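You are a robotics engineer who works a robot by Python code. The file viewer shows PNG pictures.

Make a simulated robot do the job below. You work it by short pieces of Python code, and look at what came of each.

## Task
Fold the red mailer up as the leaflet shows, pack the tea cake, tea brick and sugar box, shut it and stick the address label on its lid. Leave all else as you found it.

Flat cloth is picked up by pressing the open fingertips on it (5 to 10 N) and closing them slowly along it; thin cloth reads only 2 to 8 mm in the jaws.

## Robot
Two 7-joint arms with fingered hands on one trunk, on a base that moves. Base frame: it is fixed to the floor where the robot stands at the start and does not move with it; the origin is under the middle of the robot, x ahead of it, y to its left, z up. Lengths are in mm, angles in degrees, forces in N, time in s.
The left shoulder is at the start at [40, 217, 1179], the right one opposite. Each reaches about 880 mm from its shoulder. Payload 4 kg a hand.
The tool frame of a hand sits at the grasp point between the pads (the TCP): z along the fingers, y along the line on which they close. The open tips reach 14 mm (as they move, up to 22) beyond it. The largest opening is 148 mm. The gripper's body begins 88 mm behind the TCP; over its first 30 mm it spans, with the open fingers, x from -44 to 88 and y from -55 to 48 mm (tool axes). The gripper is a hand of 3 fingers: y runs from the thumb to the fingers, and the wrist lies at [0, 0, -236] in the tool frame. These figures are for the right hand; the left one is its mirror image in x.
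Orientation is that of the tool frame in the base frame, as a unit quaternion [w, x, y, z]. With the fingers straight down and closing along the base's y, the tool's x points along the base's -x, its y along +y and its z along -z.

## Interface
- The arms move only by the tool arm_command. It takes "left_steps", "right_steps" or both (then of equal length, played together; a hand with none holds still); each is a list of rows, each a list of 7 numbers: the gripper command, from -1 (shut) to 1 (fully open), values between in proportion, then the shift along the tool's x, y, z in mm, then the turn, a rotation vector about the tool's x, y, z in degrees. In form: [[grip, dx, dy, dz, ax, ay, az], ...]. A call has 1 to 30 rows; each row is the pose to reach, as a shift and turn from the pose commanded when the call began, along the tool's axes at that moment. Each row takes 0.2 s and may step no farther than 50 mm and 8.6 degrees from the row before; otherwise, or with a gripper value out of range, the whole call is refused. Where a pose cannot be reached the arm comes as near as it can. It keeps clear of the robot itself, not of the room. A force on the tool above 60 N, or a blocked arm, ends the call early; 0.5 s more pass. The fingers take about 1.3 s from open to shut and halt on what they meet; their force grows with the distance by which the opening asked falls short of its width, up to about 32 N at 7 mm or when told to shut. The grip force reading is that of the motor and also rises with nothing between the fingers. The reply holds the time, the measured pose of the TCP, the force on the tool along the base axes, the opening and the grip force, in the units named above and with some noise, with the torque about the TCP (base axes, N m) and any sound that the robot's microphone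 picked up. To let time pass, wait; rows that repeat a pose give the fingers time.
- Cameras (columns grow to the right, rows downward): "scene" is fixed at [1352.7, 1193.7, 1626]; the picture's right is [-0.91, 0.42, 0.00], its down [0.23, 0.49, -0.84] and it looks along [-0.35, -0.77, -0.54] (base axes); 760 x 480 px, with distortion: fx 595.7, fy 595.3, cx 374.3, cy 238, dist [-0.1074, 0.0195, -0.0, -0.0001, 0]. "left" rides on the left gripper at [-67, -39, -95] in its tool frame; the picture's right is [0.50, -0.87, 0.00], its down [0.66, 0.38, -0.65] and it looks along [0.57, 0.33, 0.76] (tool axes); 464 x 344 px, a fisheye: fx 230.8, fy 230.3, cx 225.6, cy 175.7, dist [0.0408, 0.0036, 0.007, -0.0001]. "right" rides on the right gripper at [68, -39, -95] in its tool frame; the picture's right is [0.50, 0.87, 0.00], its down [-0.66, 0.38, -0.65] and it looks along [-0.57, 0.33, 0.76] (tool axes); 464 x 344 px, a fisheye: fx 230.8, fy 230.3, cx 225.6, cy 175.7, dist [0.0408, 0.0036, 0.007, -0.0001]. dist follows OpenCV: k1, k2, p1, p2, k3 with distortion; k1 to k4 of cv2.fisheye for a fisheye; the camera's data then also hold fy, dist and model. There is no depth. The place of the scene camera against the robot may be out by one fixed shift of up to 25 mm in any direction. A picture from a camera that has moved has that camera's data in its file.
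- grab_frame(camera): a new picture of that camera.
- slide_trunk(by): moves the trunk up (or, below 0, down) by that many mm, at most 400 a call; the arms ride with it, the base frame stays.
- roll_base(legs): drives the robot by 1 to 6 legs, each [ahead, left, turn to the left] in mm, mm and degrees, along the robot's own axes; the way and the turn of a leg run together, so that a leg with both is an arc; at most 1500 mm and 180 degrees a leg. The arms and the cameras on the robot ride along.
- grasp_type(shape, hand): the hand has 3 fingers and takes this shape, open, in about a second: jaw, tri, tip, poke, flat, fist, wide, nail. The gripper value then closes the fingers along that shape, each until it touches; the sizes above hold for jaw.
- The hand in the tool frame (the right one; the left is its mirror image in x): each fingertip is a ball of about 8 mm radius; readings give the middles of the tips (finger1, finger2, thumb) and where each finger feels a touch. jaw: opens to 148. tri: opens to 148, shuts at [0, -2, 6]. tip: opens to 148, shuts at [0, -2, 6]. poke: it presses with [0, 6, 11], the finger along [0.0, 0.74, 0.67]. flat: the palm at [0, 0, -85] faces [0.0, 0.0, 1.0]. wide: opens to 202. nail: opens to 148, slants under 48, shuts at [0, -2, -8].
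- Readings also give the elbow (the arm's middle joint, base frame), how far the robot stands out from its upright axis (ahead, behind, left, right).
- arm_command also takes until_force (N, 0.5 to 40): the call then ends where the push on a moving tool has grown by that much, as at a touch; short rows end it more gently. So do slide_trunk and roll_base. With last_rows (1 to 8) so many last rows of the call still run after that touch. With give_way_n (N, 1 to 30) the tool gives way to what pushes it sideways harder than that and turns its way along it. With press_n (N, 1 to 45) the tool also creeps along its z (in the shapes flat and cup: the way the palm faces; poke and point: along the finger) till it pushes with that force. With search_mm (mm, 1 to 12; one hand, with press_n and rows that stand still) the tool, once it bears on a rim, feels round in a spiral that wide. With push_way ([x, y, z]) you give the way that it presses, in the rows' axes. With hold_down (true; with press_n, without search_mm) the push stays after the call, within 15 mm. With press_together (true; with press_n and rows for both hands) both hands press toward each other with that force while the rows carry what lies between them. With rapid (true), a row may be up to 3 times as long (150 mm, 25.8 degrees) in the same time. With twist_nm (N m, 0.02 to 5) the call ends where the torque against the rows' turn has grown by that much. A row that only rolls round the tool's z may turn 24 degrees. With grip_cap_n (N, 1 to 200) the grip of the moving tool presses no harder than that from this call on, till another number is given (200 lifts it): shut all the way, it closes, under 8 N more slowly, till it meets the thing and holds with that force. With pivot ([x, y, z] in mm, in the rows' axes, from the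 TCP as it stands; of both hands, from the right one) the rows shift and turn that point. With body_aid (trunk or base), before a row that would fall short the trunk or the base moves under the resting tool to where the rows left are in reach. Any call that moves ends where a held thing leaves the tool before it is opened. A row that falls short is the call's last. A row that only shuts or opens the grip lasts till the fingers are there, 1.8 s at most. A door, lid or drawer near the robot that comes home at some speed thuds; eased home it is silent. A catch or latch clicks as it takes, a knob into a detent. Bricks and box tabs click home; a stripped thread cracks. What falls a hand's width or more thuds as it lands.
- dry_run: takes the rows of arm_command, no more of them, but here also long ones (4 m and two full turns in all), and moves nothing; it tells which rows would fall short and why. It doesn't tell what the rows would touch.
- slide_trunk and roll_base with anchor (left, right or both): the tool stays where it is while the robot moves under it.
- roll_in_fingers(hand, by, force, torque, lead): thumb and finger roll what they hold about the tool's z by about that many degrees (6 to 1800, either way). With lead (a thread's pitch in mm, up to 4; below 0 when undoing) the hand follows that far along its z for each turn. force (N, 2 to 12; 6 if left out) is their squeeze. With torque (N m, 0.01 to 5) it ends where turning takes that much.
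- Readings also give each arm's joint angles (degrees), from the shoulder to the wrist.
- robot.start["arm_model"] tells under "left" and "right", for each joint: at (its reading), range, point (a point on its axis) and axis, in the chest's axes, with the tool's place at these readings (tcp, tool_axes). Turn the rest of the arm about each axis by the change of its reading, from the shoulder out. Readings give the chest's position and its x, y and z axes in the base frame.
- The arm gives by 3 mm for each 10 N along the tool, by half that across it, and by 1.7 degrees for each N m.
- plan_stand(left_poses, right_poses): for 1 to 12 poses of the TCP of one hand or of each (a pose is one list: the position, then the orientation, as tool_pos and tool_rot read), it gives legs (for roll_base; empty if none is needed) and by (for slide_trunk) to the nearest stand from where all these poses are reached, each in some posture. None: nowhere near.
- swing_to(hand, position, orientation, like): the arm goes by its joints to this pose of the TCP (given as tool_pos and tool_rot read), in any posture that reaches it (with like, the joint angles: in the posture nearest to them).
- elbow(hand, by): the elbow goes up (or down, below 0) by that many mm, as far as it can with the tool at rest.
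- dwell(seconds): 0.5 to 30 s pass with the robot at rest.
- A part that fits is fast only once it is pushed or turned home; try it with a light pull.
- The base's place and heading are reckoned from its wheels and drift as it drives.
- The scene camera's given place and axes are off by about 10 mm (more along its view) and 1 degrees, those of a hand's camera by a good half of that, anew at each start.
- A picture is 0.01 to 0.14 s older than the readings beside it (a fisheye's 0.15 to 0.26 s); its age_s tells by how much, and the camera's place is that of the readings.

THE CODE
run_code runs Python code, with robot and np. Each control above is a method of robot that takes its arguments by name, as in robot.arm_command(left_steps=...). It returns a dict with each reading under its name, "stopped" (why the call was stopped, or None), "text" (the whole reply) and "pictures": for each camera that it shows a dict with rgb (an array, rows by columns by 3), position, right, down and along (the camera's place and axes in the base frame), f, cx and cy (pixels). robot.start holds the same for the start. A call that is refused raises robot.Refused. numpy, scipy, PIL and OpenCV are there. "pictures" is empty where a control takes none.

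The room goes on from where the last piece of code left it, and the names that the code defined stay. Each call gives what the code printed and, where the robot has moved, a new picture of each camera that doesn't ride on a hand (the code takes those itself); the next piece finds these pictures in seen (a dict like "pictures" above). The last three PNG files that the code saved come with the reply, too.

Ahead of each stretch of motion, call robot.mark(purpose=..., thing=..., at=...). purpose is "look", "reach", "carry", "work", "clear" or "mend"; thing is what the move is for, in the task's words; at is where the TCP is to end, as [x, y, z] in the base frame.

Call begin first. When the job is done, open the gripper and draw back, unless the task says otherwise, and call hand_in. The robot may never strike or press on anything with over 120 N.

Request:
begin()

```text
The code runs in /workdir/runs/start0.
clock: 0.0
left_tool_pos: [385.2, 238.2, 1008.9]
left_tool_rot: [-0.001, -0.001, 1.0, 0.0]
left_wrist_force: [0.4, -1.3, 0.3]
left_wrist_torque: [-0.03, 0.0, 0.03]
left_width: 147.9
left_gripper_force: 0.0
left_shape: jaw
left_fingertips: [[-71.7, 41.3, 6.1], [70.3, 40.2, 6.4], [-0.3, -81.9, 5.6]]
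left_joint angles: [91.4, 53.4, -77.3, 127.5, -124.8, 125.0, -58.8]
left_elbow: [281.7, 490.5, 1192.9]
right_tool_pos: [449.4, -61.8, 1032.2]
right_tool_rot: [0.0, 0.001, 1.0, 0.0]
right_wrist_force: [0.5, 0.5, 0.0]
right_wrist_torque: [0.01, -0.02, 0.0]
right_width: 148.2
right_gripper_force: 0.0
right_shape: jaw
right_fingertips: [[70.7, 41.1, 6.0], [-71.2, 41.1, 6.4], [-0.3, -81.6, 6.1]]
right_joint angles: [98.4, 23.1, -84.1, 105.8, -120.5, 119.1, 133.4]
right_elbow: [383.1, -331.7, 1232.6]
trunk travel left (down, up): [-350.0, 156.0]
robot x, y, heading: [0.1, 0.8, -0.2]
stands out: [531.0, 276.0, 563.0, 391.0]
chest position: [6.4, 1.4, 1177.9]
chest axes: [[1.0, 0.0, -0.0044], [0.0, 1.0, -0.0009], [0.0044, 0.0009, 1.0]]
at 0 s; pictures: scene
```

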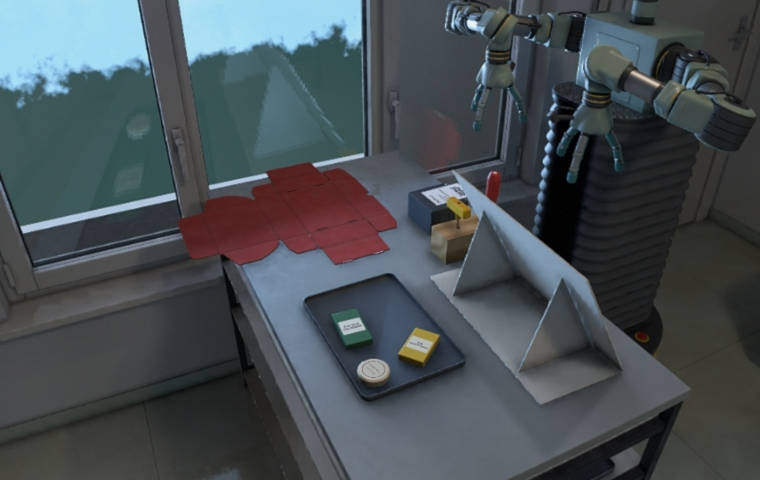

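```python
import numpy as np, cv2, json
from PIL import Image
print(robot.start.keys())
print({k:(v if k not in('pictures','text') else None) for k,v in robot.start.items()})
P={}
for c in ['scene','left','right']:
    r=robot.grab_frame(camera=c)
    p=r['pictures'][c]; P[c]=p
    print(c,{k:v for k,v in p.items() if k!='rgb'})
    Image.fromarray(p['rgb']).resize((p['rgb'].shape[1]*2,p['rgb'].shape[0]*2),Image.LANCZOS).save(f'{c}.png')
```

```text
dict_keys(['stopped', 'text', 'clock', 'left_tool_pos', 'left_tool_rot', 'left_wrist_force', 'left_wrist_torque', 'left_width', 'left_gripper_force', 'left_shape', 'left_fingertips', 'left_joint angles', 'left_elbow', 'right_tool_pos', 'right_tool_rot', 'right_wrist_force', 'right_wrist_torque', 'right_width', 'right_gripper_force', 'right_shape', 'right_fingertips', 'right_joint angles', 'right_elbow', 'trunk travel left (down, up)', 'robot x, y, heading', 'stands out', 'chest position', 'chest axes', 'pictures', 'arm_model'])
{'stopped': None, 'text': None, 'clock': 0.0, 'left_tool_pos': [385.2, 238.2, 1008.9], 'left_tool_rot': [-0.001, -0.001, 1.0, 0.0], 'left_wrist_force': [0.4, -1.3, 0.3], 'left_wrist_torque': [-0.03, 0.0, 0.03], 'left_width': 147.9, 'left_gripper_force': 0.0, 'left_shape': 'jaw', 'left_fingertips': [[-71.7, 41.3, 6.1], [70.3, 40.2, 6.4], [-0.3, -81.9, 5.6]], 'left_joint angles': [91.4, 53.4, -77.3, 127.5, -124.8, 125.0, -58.8], 'left_elbow': [281.7, 490.5, 1192.9], 'right_tool_pos': [449.4, -61.8, 1032.2], 'right_tool_rot': [0.0, 0.001, 1.0, 0.0], 'right_wrist_force': [0.5, 0.5, 0.0], 'right_wrist_torque': [0.01, -0.02, 0.0], 'right_width': 148.2, 'right_gripper_force': 0.0, 'right_shape': 'jaw', 'right_fingertips': [[70.7, 41.1, 6.0], [-71.2, 41.1, 6.4], [-0.3, -81.6, 6.1]], 'right_joint angles': [98.4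, 23.1, -84.1, 105.8, -120.5, 119.1, 133.4], 'right_elbow': [383.1, -331.7, 1232.6], 'trunk travel left (down, up)': [-350.0, 156.0], 'robot x, y, heading': [0.1, 0.8, -0.2], 'stands out': [531.0, 276.0, 563.0, 391.0], 'chest position': [6.4, 1.4, 1177.9], 'chest axes': [[1.0, 0.0, -0.0044], [0.0, 1.0, -0.0009], [0.0044, 0.0009, 1.0]], 'pictures': None, 'arm_model': {'left': {'at': [91.45, 53.42, -77.27, 127.47, -124.77, 125.01, -58.83], 'range': [[-66.0, 170.0], [-23.0, 147.0], [-147.0, 147.0], [2.0, 144.0], [-164.0, 164.0], [-164.0, 164.0], [-172.0, 172.0]], 'point': [[34.8, 145.4, 1.1], [34.8, 215.5, 1.2], [100.0, 303.5, 3.2], [275.7, 491.3, 15.2], [326.6, 415.4, 36.2], [374.6, 236.0, 70.5], [375.0, 236.0, 15.5]], 'axis': [[0.0, -1.0, -0.0009], [-0.0297, -0.0009, 0.9996], [-0.5956, -0.803, -0.0184], [0.2059, -0.1305, -0.9698], [-0.2538, 0.95, -0.1817], [0.4436, 0.7413, 0.5036], [-0.0074, -0.0002, 1.0]], 'slides': [False, False, False, False, False, False, False], 'tcp': [376.3, 236.0, -165.1], 'tool_axes': [[-1.0, -0.0012, -0.0074], [-0.0012, 1.0, 0.0002], [0.0074, 0.0002, -1.0]]}, 'right': {'at': [98.44, 23.13, -84.13, 105.83, -120.49, 119.08, 133.43], 'range': [[-66.0, 170.0], [-23.0, 147.0], [-147.0, 147.0], [2.0, 144.0], [-164.0, 164.0], [-164.0, 164.0], [-172.0, 172.0]], 'point': [[34.8, -147.4, 0.9], [34.8, -217.6, 0.8], [134.4, -260.7, 16.0], [377.9, -333.6, 56.2], [416.9, -249.7, 72.0], [437.5, -63.3, 94.1], [437.9, -63.2, 39.1]], 'axis': [[0.0, -1.0, -0.0009], [0.1511, 0.0009, -0.9885], [0.9091, -0.3929, 0.1386], [-0.19, -0.0949, 0.9772], [0.1088, 0.9872, 0.117], [-0.5902, 0.6313, -0.5031], [0.007, 0.002, -1.0]], 'slides': [False, False, False, False, False, False, False], 'tcp': [439.1, -62.8, -141.6], 'tool_axes': [[-1.0, 0.0025, -0.007], [0.0025, 1.0, 0.002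], [0.007, 0.002, -1.0]]}}}
scene {'position': array([1352.7, 1193.7, 1626. ]), 'right': array([-0.9081,  0.4187,  0.    ]), 'down': array([ 0.2252,  0.4884, -0.843 ]), 'along': array([-0.353 , -0.7656, -0.5378]), 'f': 595.7, 'cx': 374.3, 'cy': 238.0, 'fy': 595.3, 'dist': array([-1.074e-01,  1.950e-02, -0.000e+00, -1.000e-04,  0.000e+00]), 'model': 'radial', 'age_s': 0.033}
left {'position': array([ 452.8,  199. , 1103. ]), 'right': array([-0.499 , -0.8666,  0.0013]), 'down': array([-0.6553,  0.3783,  0.6538]), 'along': array([-0.5671,  0.3254, -0.7566]), 'f': 230.8, 'cx': 225.6, 'cy': 175.7, 'fy': 230.3, 'dist': array([ 0.0408,  0.0036,  0.007 , -0.0001]), 'model': 'fisheye', 'age_s': 0.19}
right {'position': array([ 380.8, -101.6, 1127.7]), 'right': array([-4.981e-01,  8.671e-01,  4.000e-04]), 'down': array([0.6565, 0.3769, 0.6534]), 'along': array([ 0.5664,  0.3257, -0.757 ]), 'f': 230.8, 'cx': 225.6, 'cy': 175.7, 'fy': 230.3, 'dist': array([ 0.0408,  0.0036,  0.007 , -0.0001]), 'model': 'fisheye', 'age_s': 0.225}
at 0 s; pictures: scene.png, left.png, right.png
```

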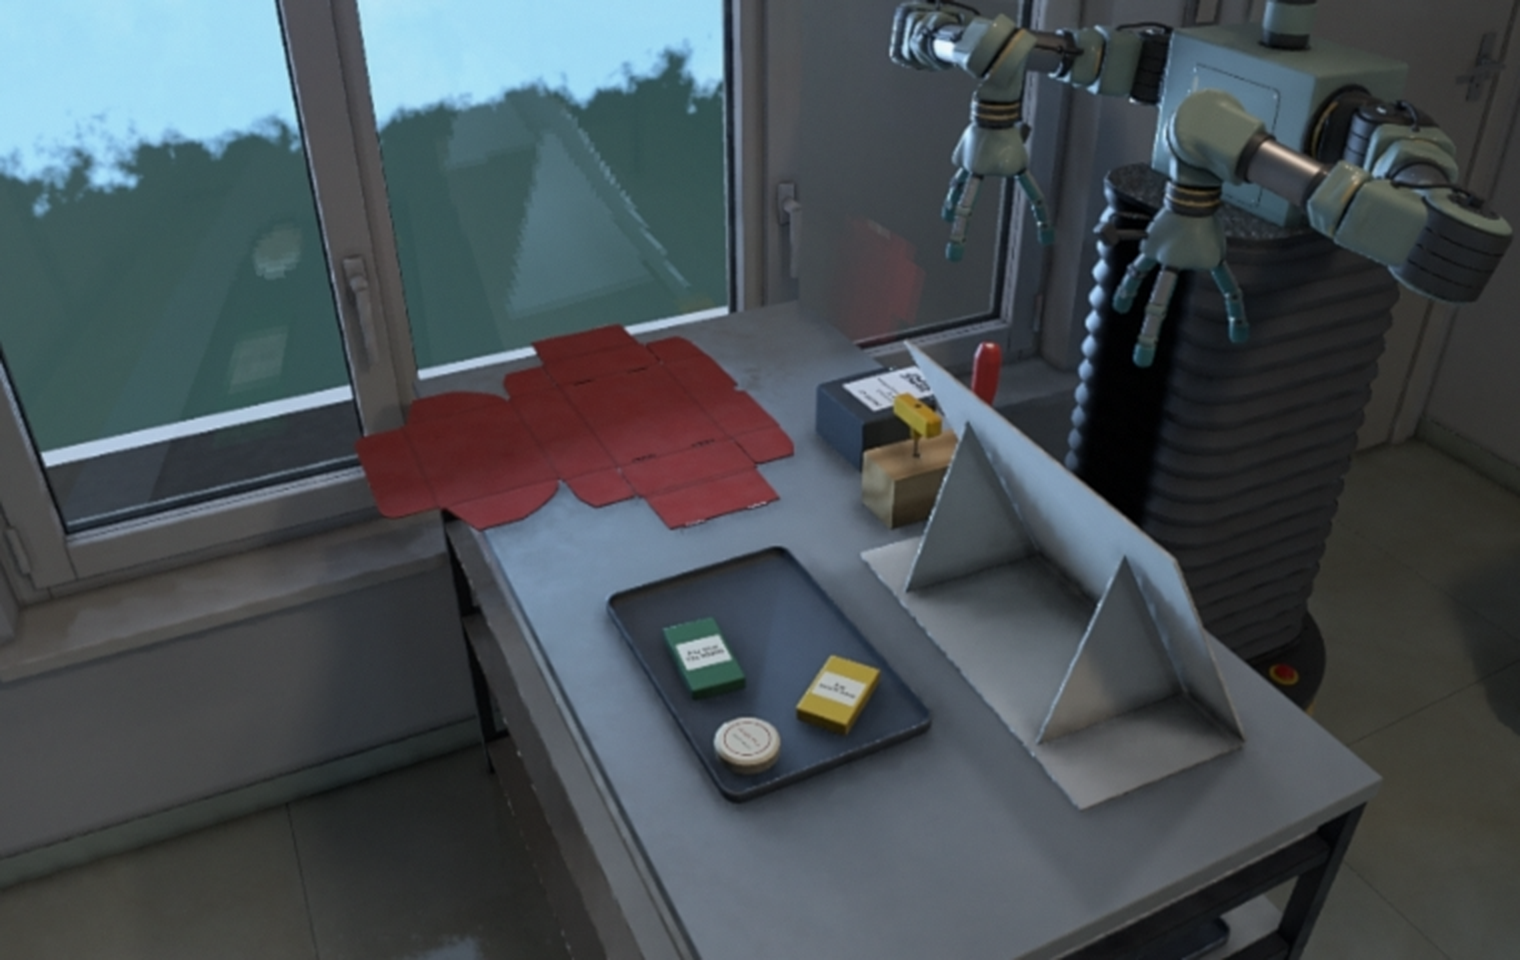

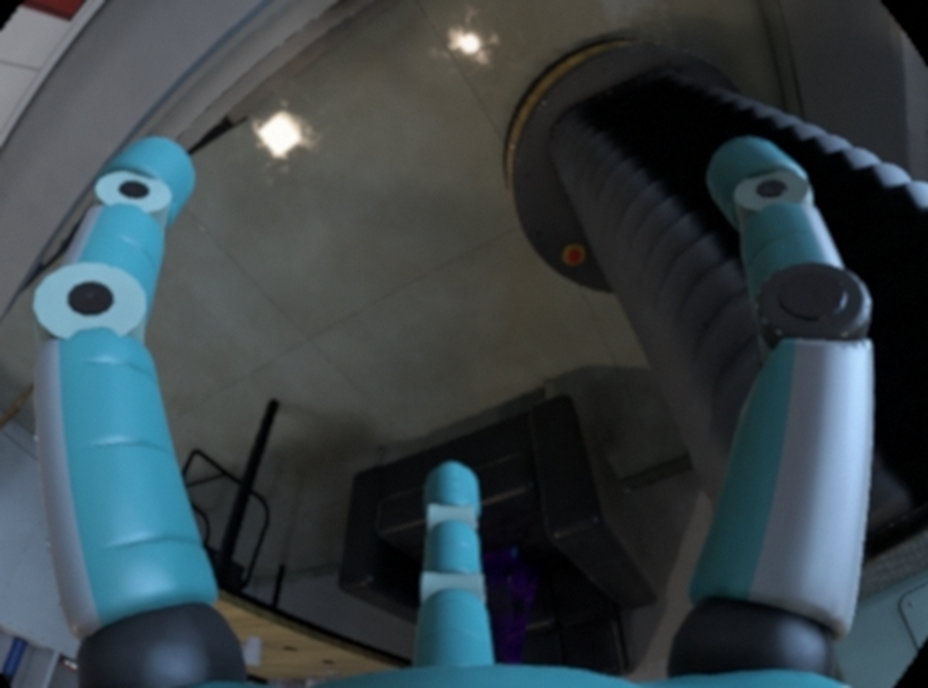

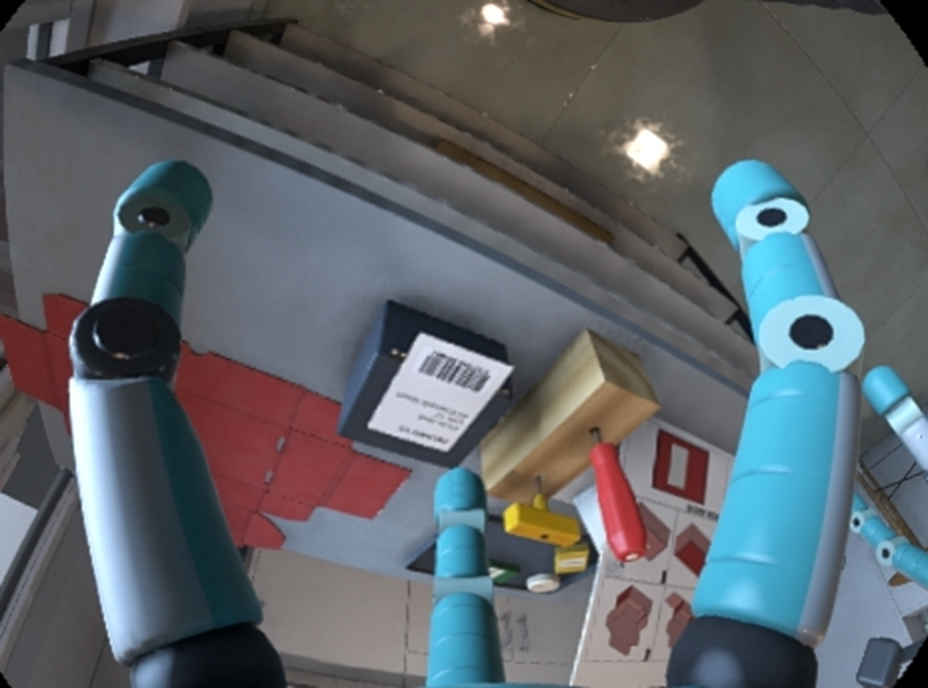

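```python
from scipy.spatial.transform import Rotation as Rot
def ray(p,uv):
    uv=np.array(uv,float).reshape(-1,1,2)
    K=np.array([[p['f'],0,p['cx']],[0,p['fy'],p['cy']],[0,0,1]])
    if p['model']=='fisheye':
        x=(uv[:,0,0]-p['cx'])/p['f']; y=(uv[:,0,1]-p['cy'])/p['fy']
        td=np.hypot(x,y); th=td.copy(); k=p['dist']
        for _ in range(20):
            f=th*(1+k[0]*th**2+k[1]*th**4+k[2]*th**6+k[3]*th**8)-td
            df=1+3*k[0]*th**2+5*k[1]*th**4+7*k[2]*th**6+9*k[3]*th**8
            th-=f/df
        s=np.sin(th)/np.maximum(td,1e-9)
        c=np.stack([x*s,y*s,np.cos(th)],1)
    else:
        n=cv2.undistortPointsIter(uv,K,np.array(p['dist']),None,None,(3,50,1e-9))[:,0]
        c=np.c_[n,np.ones(len(n))]
    M=np.array([p['right'],p['down'],p['along']])
    d=c@M
    return d/np.linalg.norm(d,axis=1,keepdims=True)
def proj(p,X):
    X=np.array(X,float).reshape(-1,3)
    M=np.array([p['right'],p['down'],p['along']])
    c=(X-p['position'])@M.T
    k=p['dist']
    if p['model']=='fisheye':
        r=np.hypot(c[:,0],c[:,1]); th=np.arctan2(r,c[:,2])
        td=th*(1+k[0]*th**2+k[1]*th**4+k[2]*th**6+k[3]*th**8)
        s=td/np.maximum(r,1e-9)
        return np.stack([p['cx']+p['f']*c[:,0]*s,p['cy']+p['fy']*c[:,1]*s],1)
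    x=c[:,0]/c[:,2];y=c[:,1]/c[:,2];r2=x*x+y*y
    s=1+k[0]*r2+k[1]*r2*r2+k[4]*r2**3
    xd=x*s+2*k[2]*x*y+k[3]*(r2+2*x*x); yd=y*s+k[2]*(r2+2*y*y)+2*k[3]*x*y
    return np.stack([p['cx']+p['f']*xd,p['cy']+p['fy']*yd],1)
def onz(p,uv,z):
    d=ray(p,uv); o=np.array(p['position']); t=(z-o[2])/d[:,2]
    return o+d*t[:,None]
def tri(obs):
    A=np.zeros((3,3));b=np.zeros(3)
    for p,uv in obs:
        d=ray(p,uv)[0];M=np.eye(3)-np.outer(d,d);A+=M;b+=M@p['position']
    X=np.linalg.solve(A,b)
    return X,[np.round(proj(p,X)[0]-uv,1) for p,uv in obs]
def grab(c,n=1):
    ps=[robot.grab_frame(camera=c)['pictures'][c] for _ in range(n)]
    p=dict(ps[-1]); 
    if n>1: p['rgb']=np.clip(np.mean([q['rgb'].astype(float) for q in ps],0)+.5,0,255).astype(np.uint8)
    return p
def crop(p,box,s,name,gamma=1.0,grid=None):
    im=p['rgb'] if isinstance(p,dict) else p
    x0,y0,x1,y1=box
    im=im[y0:y1,x0:x1]
    if gamma!=1: im=(255*(im/255.)**gamma).astype(np.uint8)
    im=cv2.resize(im,None,fx=s,fy=s,interpolation=cv2.INTER_CUBIC)
    if grid:
        for x in range((x0//grid+1)*grid,x1,grid):
            X=int((x-x0+.5)*s);cv2.line(im,(X,0),(X,8),(255,255,0),1);cv2.putText(im,str(x),(X-12,20),0,.4,(255,255,0),1)
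        for y in range((y0//grid+1)*grid,y1,grid):
            Y=int((y-y0+.5)*s);cv2.line(im,(0,Y),(8,Y),(255,255,0),1);cv2.putText(im,str(y),(10,Y+4),0,.4,(255,255,0),1)
    Image.fromarray(im).save(name)
np.set_printoptions(precision=1,suppress=True,linewidth=150)
S=grab('scene',8);R0=grab('right',6)
crop(S,(165,140,415,290),6,'a.png',.7,20)
crop(S,(390,150,560,290),7,'b.png',.7,20)
crop(R0,(150,130,380,344),5,'c.png',.8,20)
```

```text
at 0 s; pictures: a.png, b.png, c.png
```

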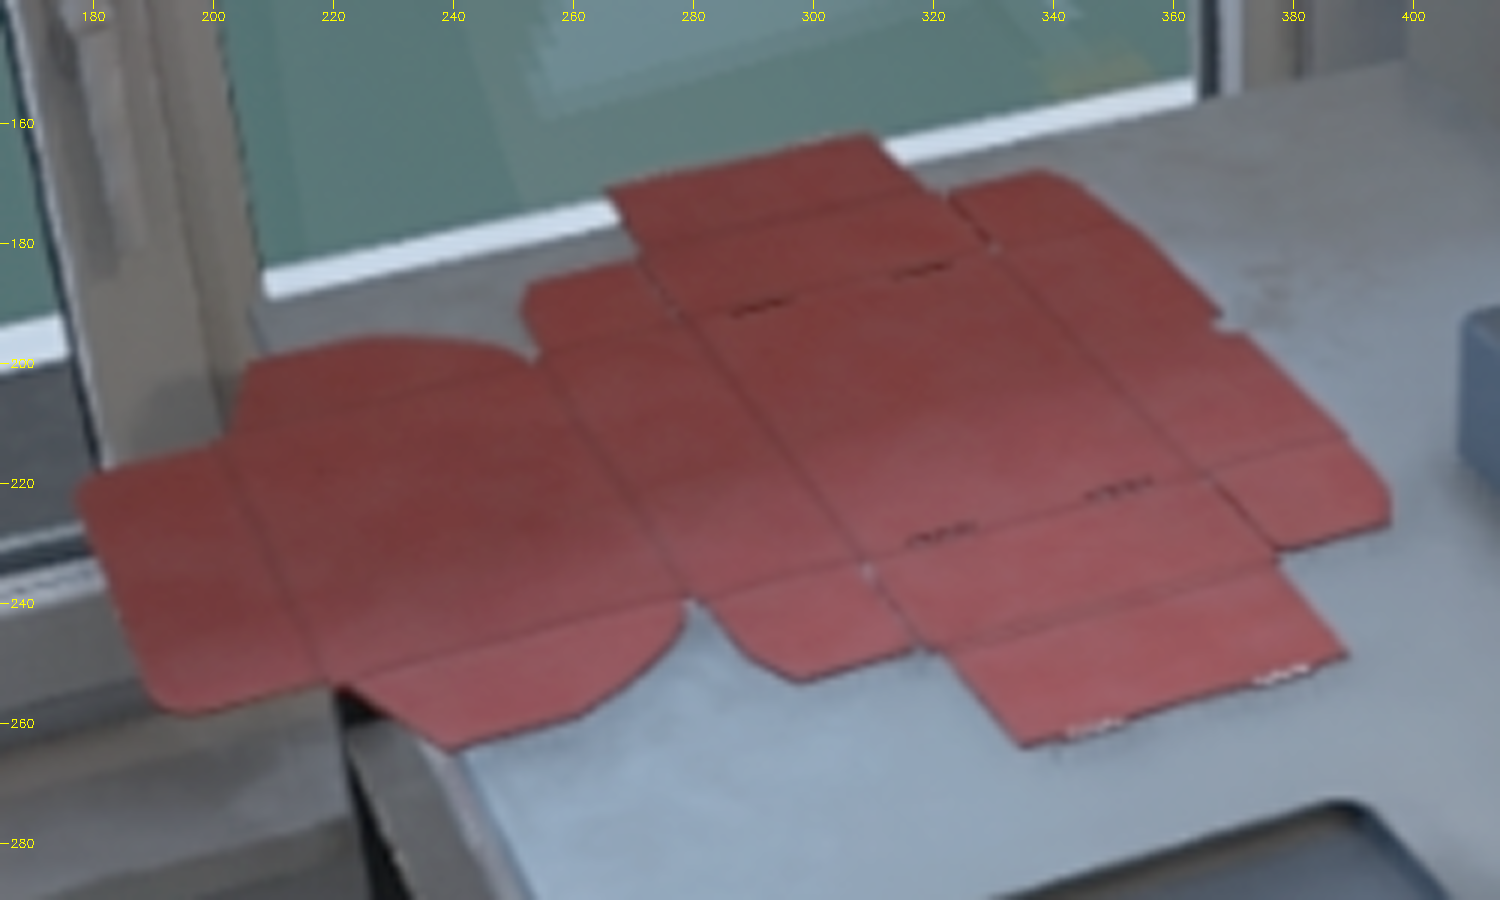

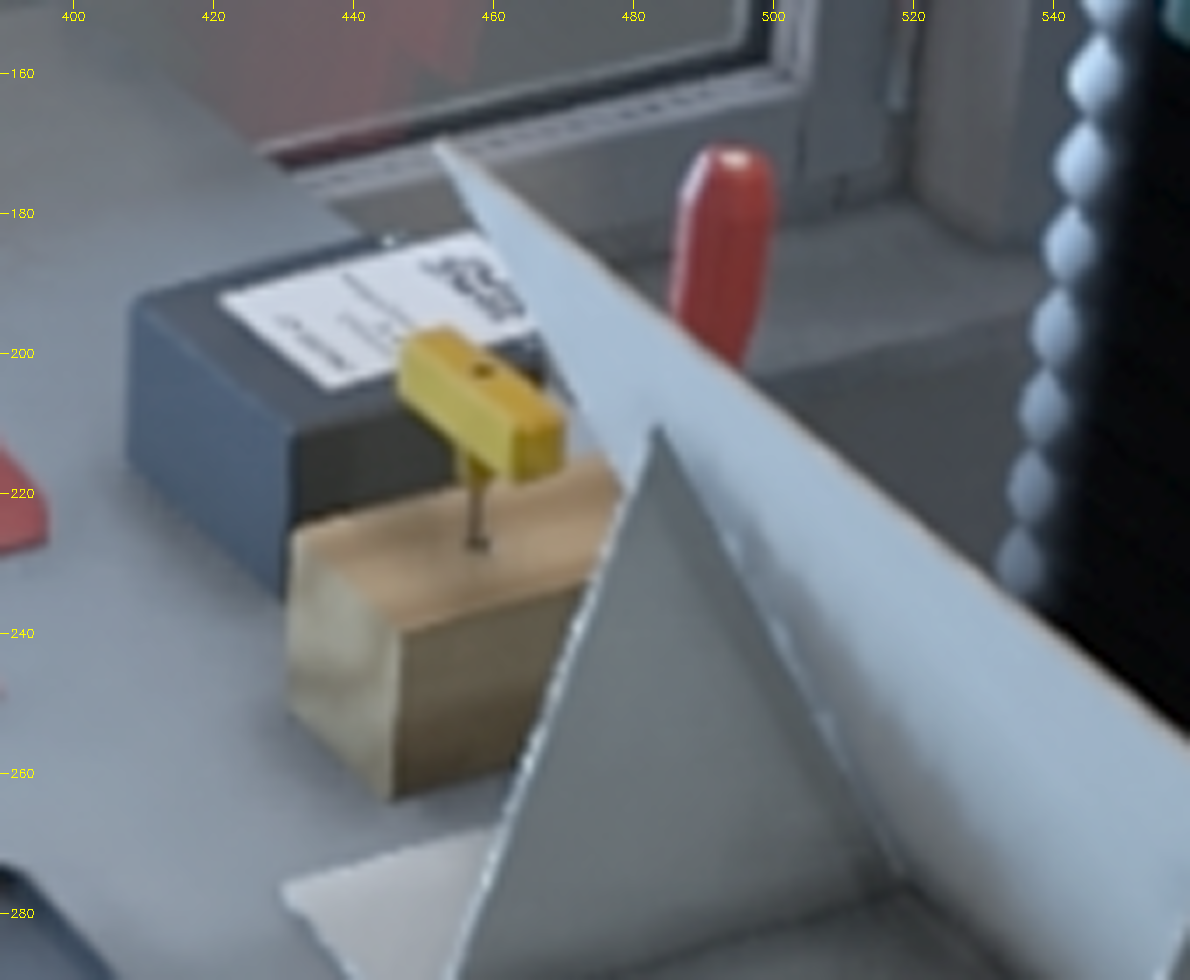

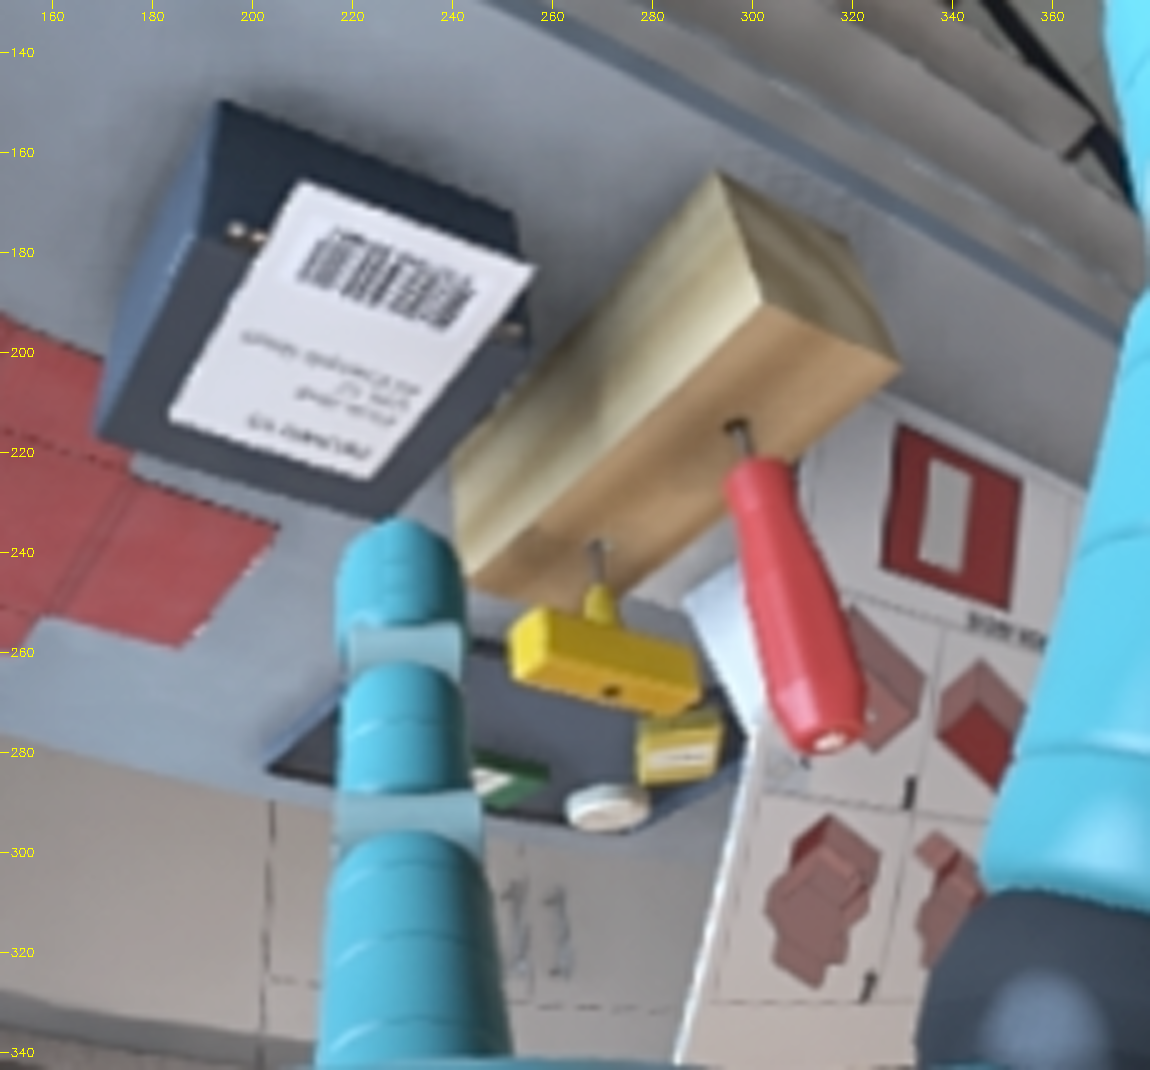

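```python
for n,a,b in [('label1',(420.8,192.3),(183.3,213)),('label2',(437,205),(223.5,225.5)),('m1',(389,248.7),(205.5,234.5)),('m2',(335,264),(186,259)),('T',(458.7,202.3),(272,268)),('sd',(494,172),(315.5,277.5)),('Thole',(457.7,227.3),(269,238.5)),('cake',(373.5,369),(271,291)),('blk',(408.5,192.5),(168.5,217))]:
    print(n,*tri([(S,a),(R0,b)]))
```

```text
label1 [662.8 -16.  886. ] [array([-1. , -0.7]), array([ 1.7, -0.9])]
label2 [658.3  58.6 885.1] [array([-1.6, -0.9]), array([ 2.4, -1.2])]
m1 [804.2  87.8 808.5] [array([-0.6, -0.4]), array([ 0.6, -0.4])]
m2 [949.5  94.8 807.9] [array([ 0., -0.]), array([-0., -0.])]
T [660.6 158.5 943.4] [array([-1.9, -0.7]), array([ 2.4, -1. ])]
sd [ 569.1  157.1 1002.8] [array([-2.7, -0.3]), array([ 4.4, -1.1])]
Thole [661.8 163.4 877.2] [array([-2.2, -0.7]), array([ 2.6, -1. ])]
cake [1016.1  457.5  817. ] [array([-0.6, -0.3]), array([ 0.3, -0.1])]
blk [689.9 -33.1 883.2] [array([-0.8, -0.7]), array([ 1.4, -0.9])]
at 0 s; pictures: none, as the robot has not moved
```

```python
def topdown(p,z,xr,yr,s,name,gamma=.7,grid=50,pts=None):
    # image: up = +x, left = +y
    xs=np.arange(xr[1],xr[0],-1/s); ys=np.arange(yr[1],yr[0],-1/s)
    X,Y=np.meshgrid(xs,ys,indexing='ij')
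    uv=proj(p,np.stack([X.ravel(),Y.ravel(),np.full(X.size,z)],1)).reshape(X.shape+(2,)).astype(np.float32)
    im=cv2.remap(p['rgb'],uv[...,0],uv[...,1],cv2.INTER_CUBIC)
    im=(255*(im/255.)**gamma).astype(np.uint8)
    if grid:
        for x in range(int(np.ceil(xr[0]/grid))*grid,int(xr[1]),grid):
            r=int((xr[1]-x)*s);cv2.line(im,(0,r),(10,r),(255,255,0),1);cv2.putText(im,str(x),(12,r+4),0,.4,(255,255,0),1)
            for y in range(int(np.ceil(yr[0]/grid))*grid,int(yr[1]),grid):
                c=int((yr[1]-y)*s);cv2.circle(im,(c,r),1,(255,255,0),-1)
        for y in range(int(np.ceil(yr[0]/grid))*grid,int(yr[1]),grid):
            c=int((yr[1]-y)*s);cv2.line(im,(c,0),(c,10),(255,255,0),1);cv2.putText(im,str(y),(c-14,22),0,.4,(255,255,0),1)
    if pts is not None:
        for q in pts: cv2.circle(im,(int((yr[1]-q[1])*s),int((xr[1]-q[0])*s)),3,(0,255,0),1)
    if name: Image.fromarray(im).save(name)
    return im
topdown(S,806,(400,1300),(-550,900),1,'a.png',grid=100)
topdown(S,807,(680,1260),(-420,140),2,'b.png')
```

```text
at 0 s; pictures: a.png, b.png
```

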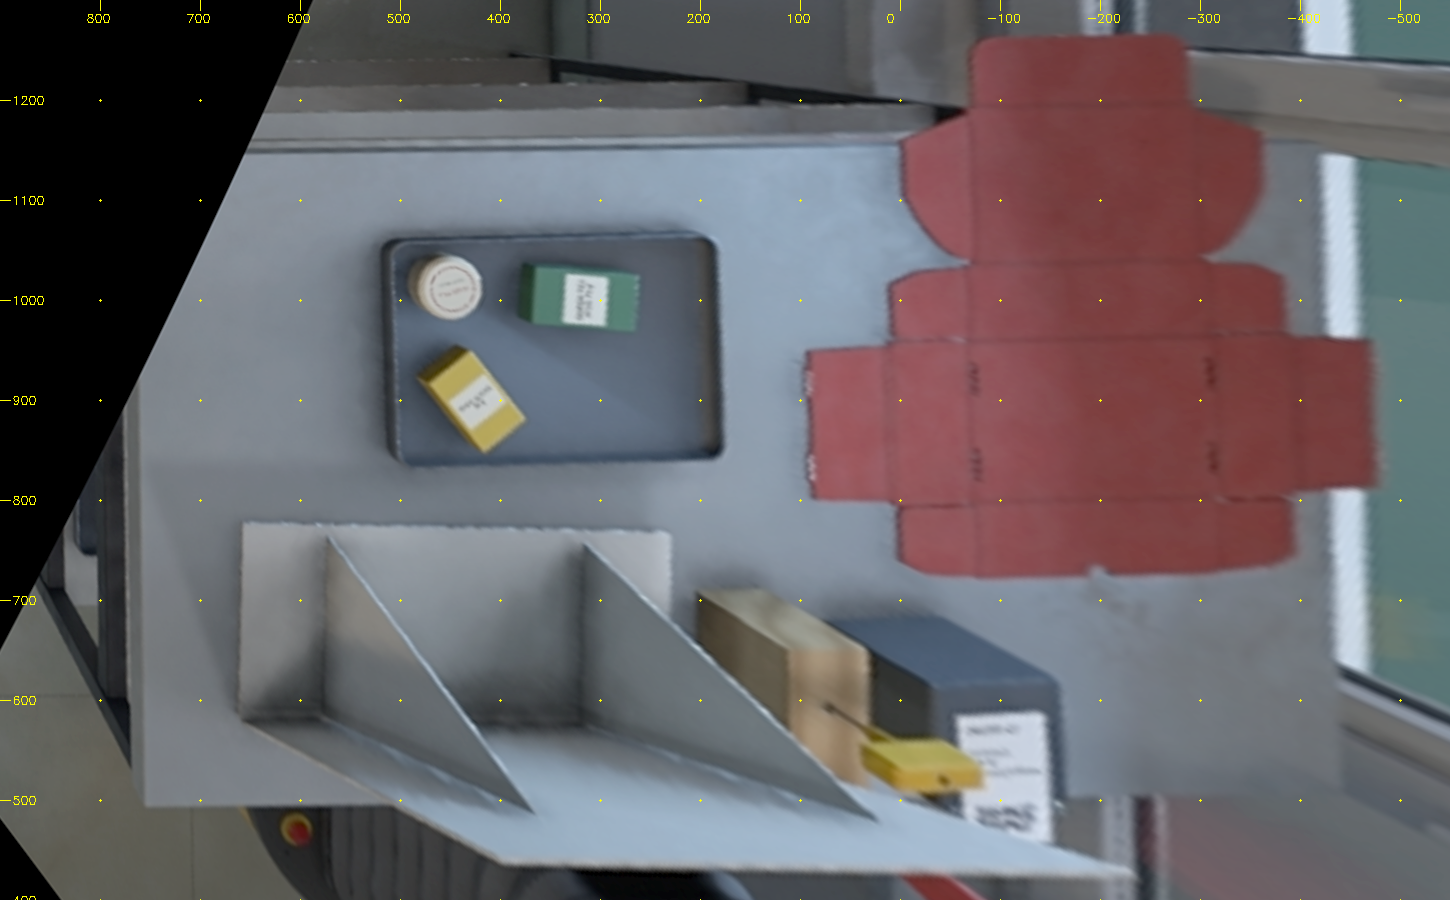

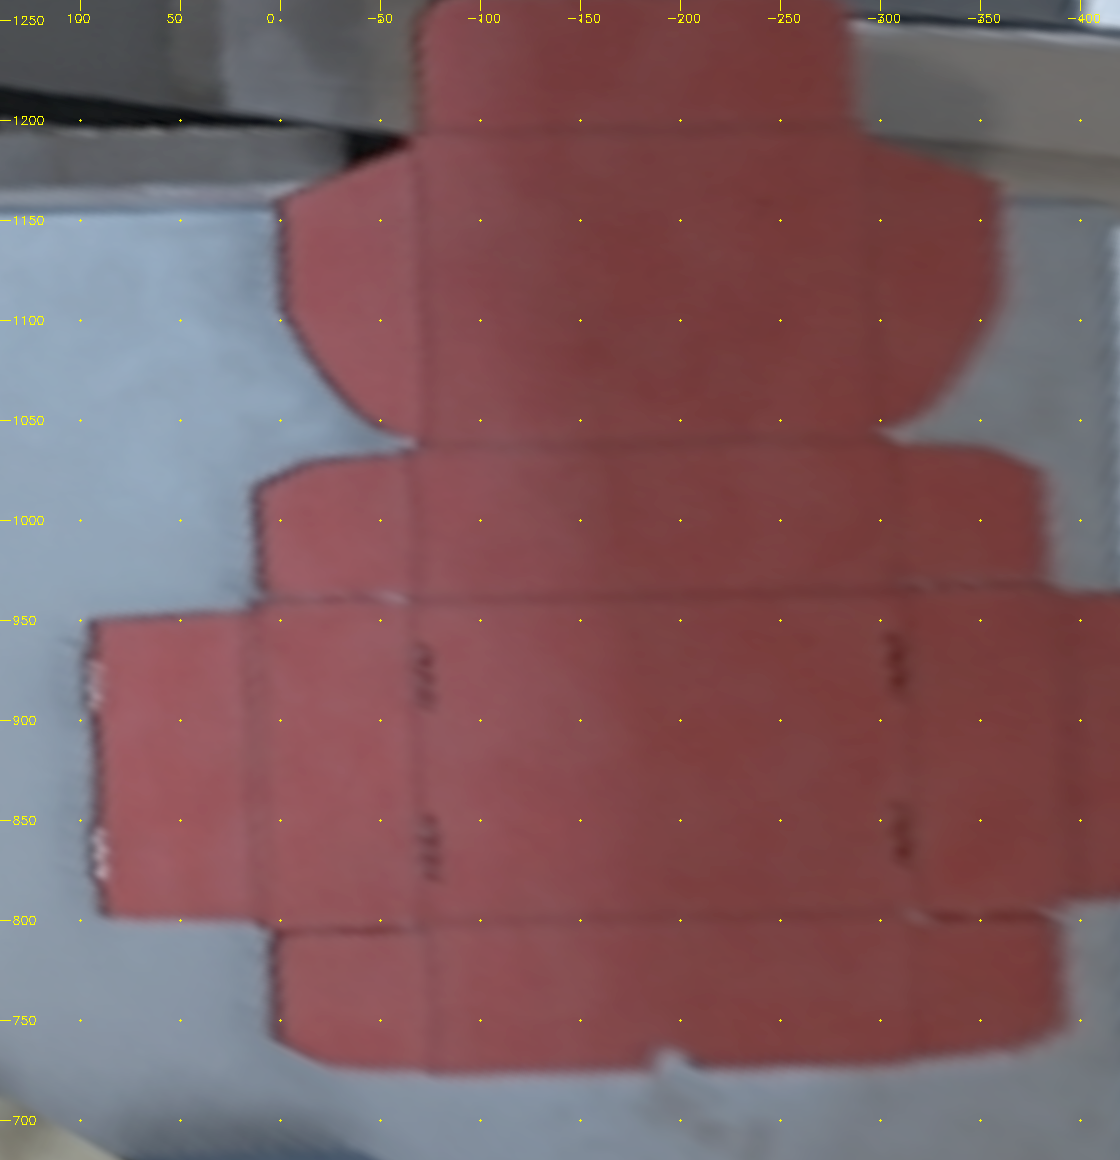

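```python
def onplane(p,uv,ax,v):
    d=ray(p,uv); o=np.array(p['position']); t=(v-o[ax])/d[:,ax]
    return o+d*t[:,None]
print('floor/wall',onz(S,[(5,443),(235,374),(715,220),(755,228)],0))
print('leaf top', onplane(S,[(452,170)],1,232),onplane(S,[(588,279)],1,660))
crop(S,(0,0,380,480),2.5,'a.png',.55,20)
crop(S,(380,0,760,480),2.5,'b.png',.55,20)
crop(R0,(0,0,464,344),3,'c.png',.7,20)
```

```text
floor/wall [[ 1976.5  -466.      0. ]
 [ 1161.5  -474.8     0. ]
 [-1504.6  -499.8     0. ]
 [-1645.2  -342.8     0. ]]
leaf top [[ 728.5  232.  1072.7]] [[ 737.2  660.  1076. ]]
at 0 s; pictures: a.png, b.png, c.png
```

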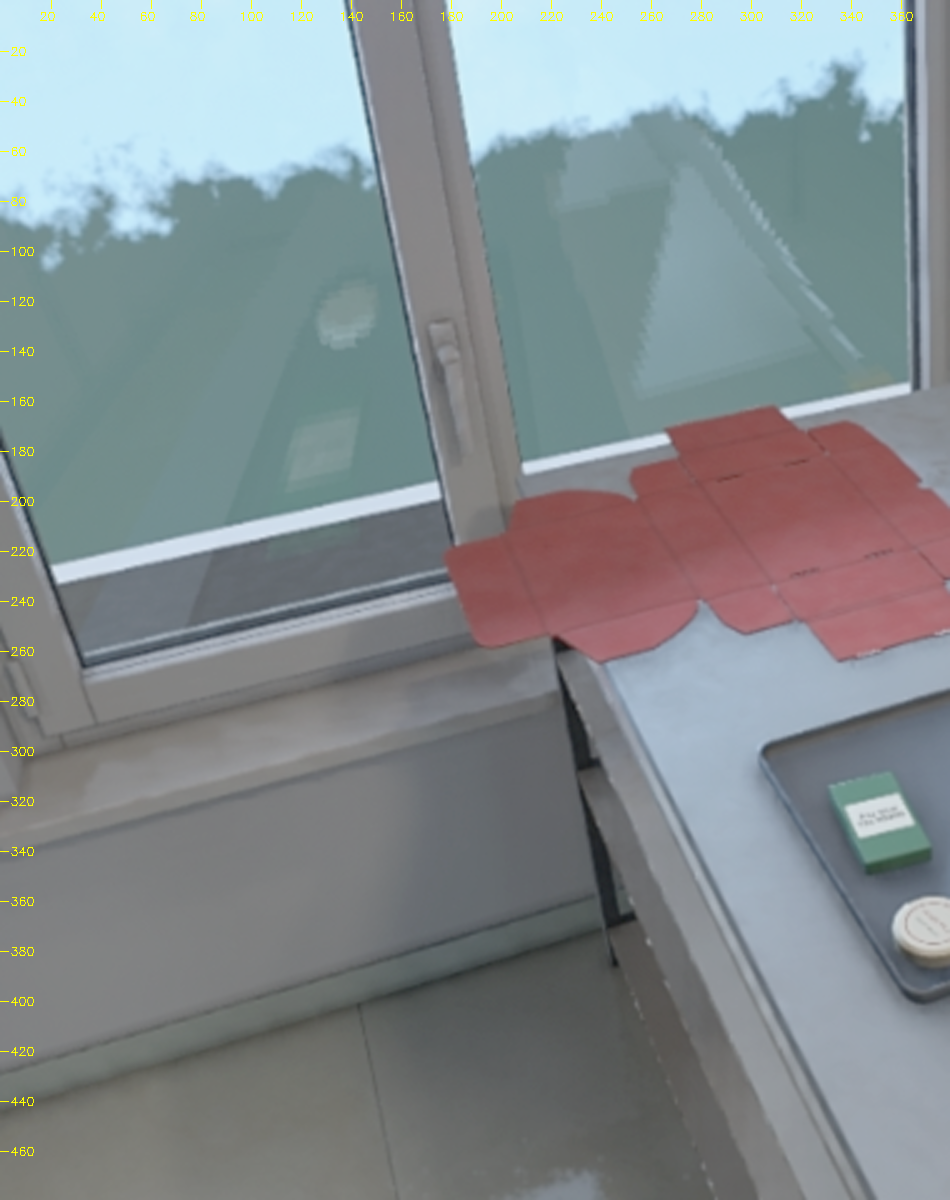

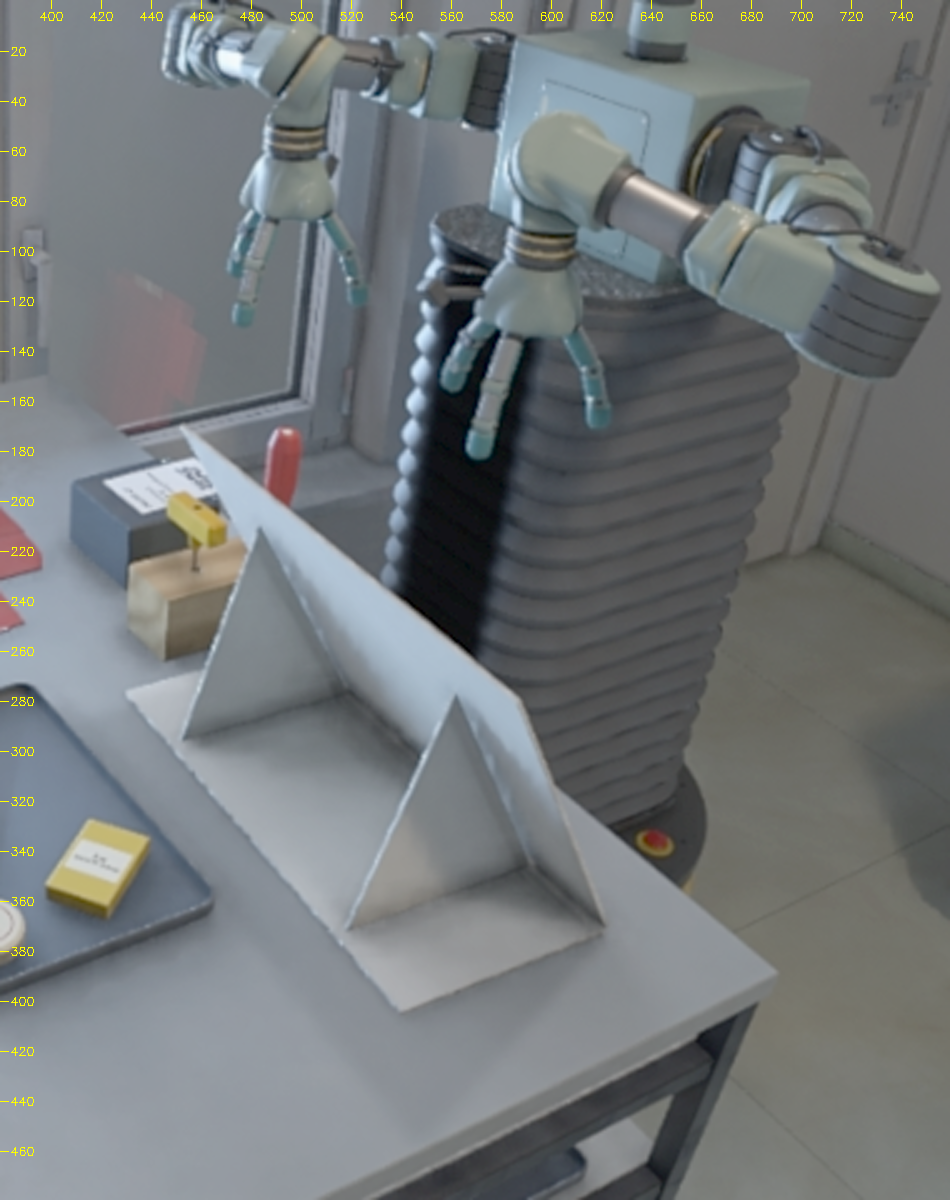

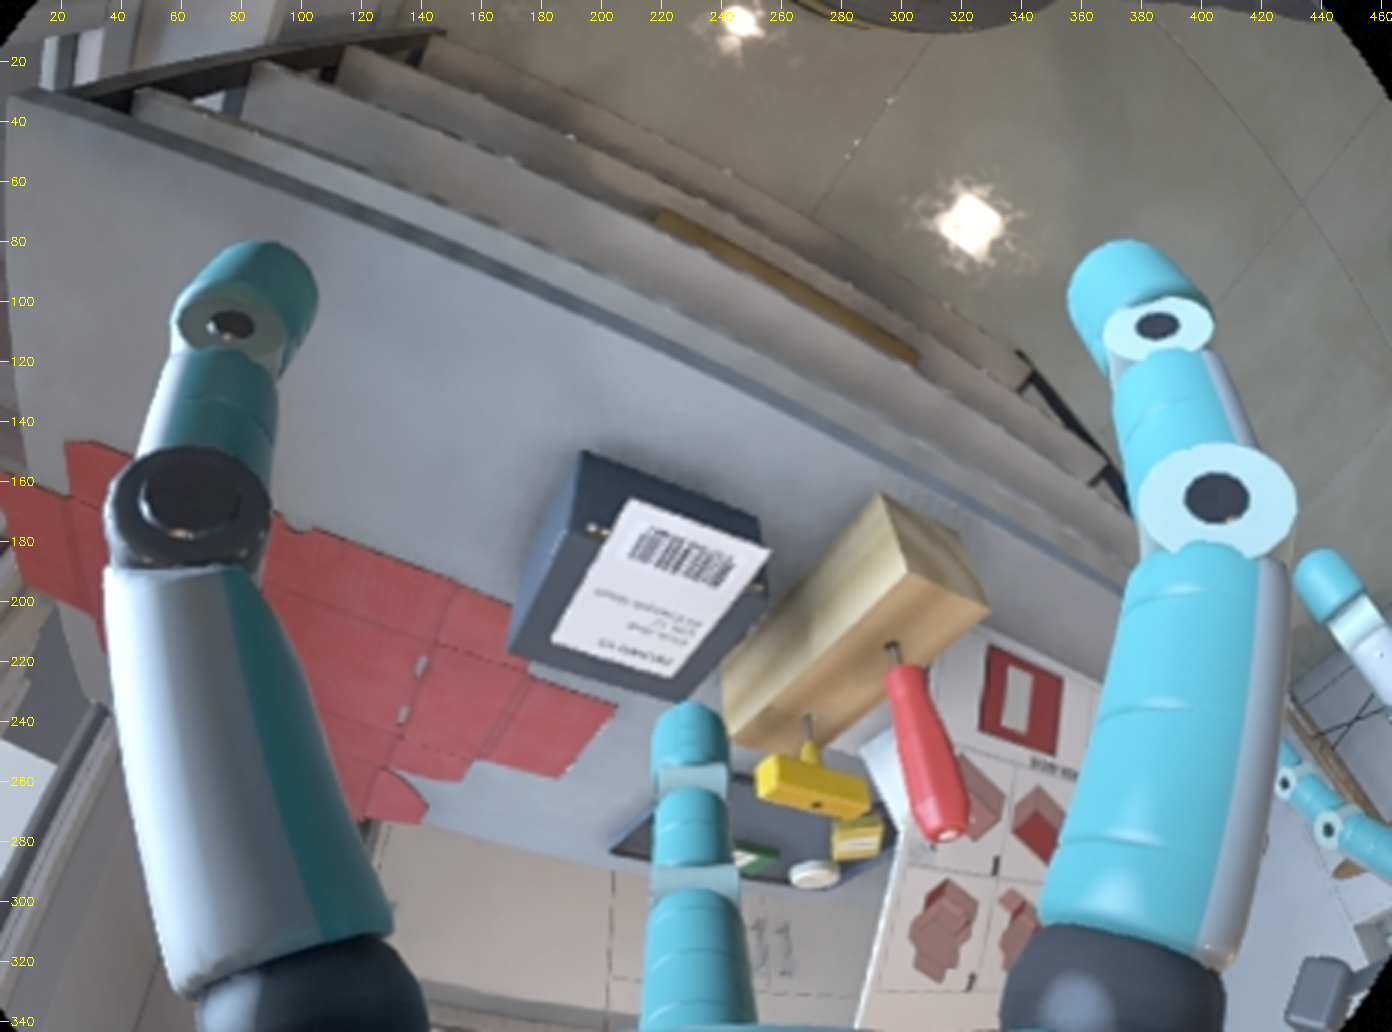

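```python
import time
def q2R(q): return Rot.from_quat([q[1],q[2],q[3],q[0]]).as_matrix()
def R2q(R):
    q=Rot.from_matrix(R).as_quat(); return [float(q[3]),float(q[0]),float(q[1]),float(q[2])]
def rot(ax,d):
    v={'x':[1,0,0],'y':[0,1,0],'z':[0,0,1]}[ax] if isinstance(ax,str) else ax
    v=np.array(v,float);return Rot.from_rotvec(np.radians(d)*v/np.linalg.norm(v)).as_matrix()
DOWN=np.diag([-1.,1,-1])
A=lambda *a: np.array(a,float)
last=robot.start
CMD={h:[np.array(last[h+'_tool_pos']),q2R(last[h+'_tool_rot']),1.0] for h in('left','right')}
def mpose(h,r=None):
    r=r or last
    return np.array(r[h+'_tool_pos']),q2R(r[h+'_tool_rot'])
def sync(h):
    p,R=mpose(h); CMD[h][0]=p; CMD[h][1]=R
def path(h,wps,step=40,astep=7,start=None,ease=False):
    # wps: list of (pos,R,grip[,n]); None keeps. returns absolute rows
    p0,R0_,g0=start or CMD[h]; out=[]
    for w in wps:
        p=p0 if w[0] is None else np.array(w[0],float); R=R0_ if w[1] is None else w[1]; g=g0 if w[2] is None else w[2]
        rv=Rot.from_matrix(R0_.T@R).as_rotvec()
        n=max(1,int(np.ceil(np.linalg.norm(p-p0)/step)),int(np.ceil(np.degrees(np.linalg.norm(rv))/astep)))
        if len(w)>3: n=max(n,w[3])
        for i in range(1,n+1):
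            t=i/n; out.append((p0+(p-p0)*t,R0_@Rot.from_rotvec(rv*t).as_matrix(),g0+(g-g0)*t))
        p0,R0_,g0=p,R,g
    return out
def relrows(h,ab,base=None):
    p0,R0_=(base or CMD[h])[:2]
    return [[float(np.clip(g,-1,1))]+[float(v) for v in R0_.T@(p-p0)]+[float(v) for v in np.degrees(Rot.from_matrix(R0_.T@R).as_rotvec())] for p,R,g in ab]
def show(r,hs=('left','right')):
    print('t',r['clock'],'stopped:',r['stopped'])
    for h in hs:
        p,R=mpose(h,r)
        print(' ',h,p,'err',p-CMD[h][0],'aerr %.1f'%np.degrees(np.linalg.norm(Rot.from_matrix(R.T@CMD[h][1]).as_rotvec())),'F',r[h+'_wrist_force'],'w',r[h+'_width'],'gf',r[h+'_gripper_force'],'elb',r[h+'_elbow'],'q',np.round(r[h+'_joint angles']).astype(int).tolist())
    known=set(robot.start.keys())
    ex={k:v for k,v in r.items() if k not in known}
    if ex: print('  extra',ex)
def run(L=None,R=None,quiet=False,**kw):
    global last
    ab={h:a for h,a in(('left',L),('right',R)) if a}
    n=max(len(a) for a in ab.values())
    for h in ab: ab[h]=list(ab[h])+[ab[h][-1]]*(n-len(ab[h]))
    for i in range(0,n,30):
        args={h+'_steps':relrows(h,ab[h][i:i+30]) for h in ab}
        r=robot.arm_command(**args,**kw); last=r
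        for h in ab: CMD[h]=list(ab[h][min(i+29,n-1)])
        if r['stopped']: break
    if not quiet or r['stopped']: show(r,tuple(ab))
    if r['stopped'] or 'press_n' in kw or 'give_way_n' in kw:
        for h in ab: sync(h)
    return r
def dry(L=None,R=None):
    args={}
    for h,a in(('left',L),('right',R)):
        if a: args[h+'_steps']=relrows(h,a)
    r=robot.dry_run(**args); print(r['text']); return r
CAMT={'left':(A(-67,-39,-95),np.array([[.5,-.866,0],[.656,.378,-.654],[.566,.327,.757]])),'right':(A(68,-39,-95),np.array([[.5,.866,0],[-.656,.378,-.654],[-.566,.327,.757]]))}
def vcam(h,p,R):
    c=dict(P[h]);o,M=CAMT[h];c['position']=p+R@o;c['right'],c['down'],c['along']=M@R.T;return c
leaf=np.array([[578,232,806],[580,660,806],[730,232,1075],[737,660,1075],[654,445,940]])
for th in(55,65,75):
  for yaw in (-25,):
    R=rot('z',yaw)@rot('y',-th)@DOWN
    for cp in (A(450,430,1130),A(470,430,1150)):
        p=cp-R@CAMT['left'][0]
        print(th,yaw,p,p-236*R[:,2],proj(vcam('left',p,R),leaf).round().tolist())
```

```text
55 -25 [ 502.2  448.7 1020.6] [ 327.   530.4 1156. ] [[343.0, 63.0], [168.0, 252.0], [206.0, -121.0], [-13.0, 164.0], [174.0, 95.0]]
55 -25 [ 522.2  448.7 1040.6] [ 347.   530.4 1176. ] [[352.0, 77.0], [181.0, 259.0], [225.0, -107.0], [2.0, 177.0], [193.0, 110.0]]
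65 -25 [ 518.9  440.9 1029.1] [ 325.   531.3 1128.9] [[360.0, 101.0], [176.0, 283.0], [231.0, -77.0], [5.0, 176.0], [194.0, 128.0]]
65 -25 [ 538.9  440.9 1049.1] [ 345.   531.3 1148.9] [[369.0, 115.0], [188.0, 292.0], [249.0, -64.0], [18.0, 190.0], [211.0, 144.0]]
75 -25 [ 533.9  433.9 1040.7] [ 327.3  530.2 1101.8] [[377.0, 140.0], [181.0, 315.0], [254.0, -36.0], [22.0, 190.0], [211.0, 162.0]]
75 -25 [ 553.9  433.9 1060.7] [ 347.3  530.2 1121.8] [[386.0, 153.0], [193.0, 325.0], [270.0, -24.0], [32.0, 205.0], [227.0, 179.0]]
at 0 s; pictures: none, as the robot has not moved
```

```python
for th in(70,80):
    R=rot('y',-th)@rot('z',30)@DOWN
    for cp in (A(430,445,1130),A(450,445,1110),A(400,445,1120)):
        p=cp-R@CAMT['left'][0]
        print(th,p,p-236*R[:,2],proj(vcam('left',p,R),leaf).round().tolist())
R=rot('y',-75)@rot('z',30)@DOWN; p=A(420,445,1120)-R@CAMT['left'][0]
print(p)
a=path('left',[(p,R,1)])
print(len(a)); r=dry(L=a)
```

```text
70 [ 492.8  445.3 1024.7] [ 271.   445.3 1105.4] [[352.0, 193.0], [99.0, 192.0], [392.0, -8.0], [60.0, -10.0], [226.0, 93.0]]
70 [ 512.8  445.3 1004.7] [ 291.   445.3 1085.4] [[360.0, 199.0], [90.0, 197.0], [407.0, -17.0], [47.0, -19.0], [226.0, 91.0]]
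70 [ 462.8  445.3 1014.7] [ 241.   445.3 1095.4] [[350.0, 174.0], [100.0, 173.0], [384.0, -22.0], [68.0, -23.0], [226.0, 72.0]]
80 [ 510.1  445.3 1037.2] [ 277.7  445.3 1078.1] [[353.0, 230.0], [97.0, 228.0], [383.0, 30.0], [70.0, 28.0], [226.0, 133.0]]
80 [ 530.1  445.3 1017.2] [ 297.7  445.3 1058.1] [[362.0, 235.0], [89.0, 234.0], [396.0, 20.0], [57.0, 19.0], [226.0, 131.0]]
80 [ 480.1  445.3 1027.2] [ 247.7  445.3 1068.1] [[351.0, 211.0], [100.0, 210.0], [375.0, 17.0], [78.0, 16.0], [226.0, 113.0]]
[ 491.7  445.3 1020.5]
12
every row is in reach
left fingertips at the last pose, as now bent (base frame): [[507.0, 515.0, 1060.0], [475.0, 444.0, 941.0], [507.0, 373.0, 1060.0]]
at 0 s; pictures: scene
```

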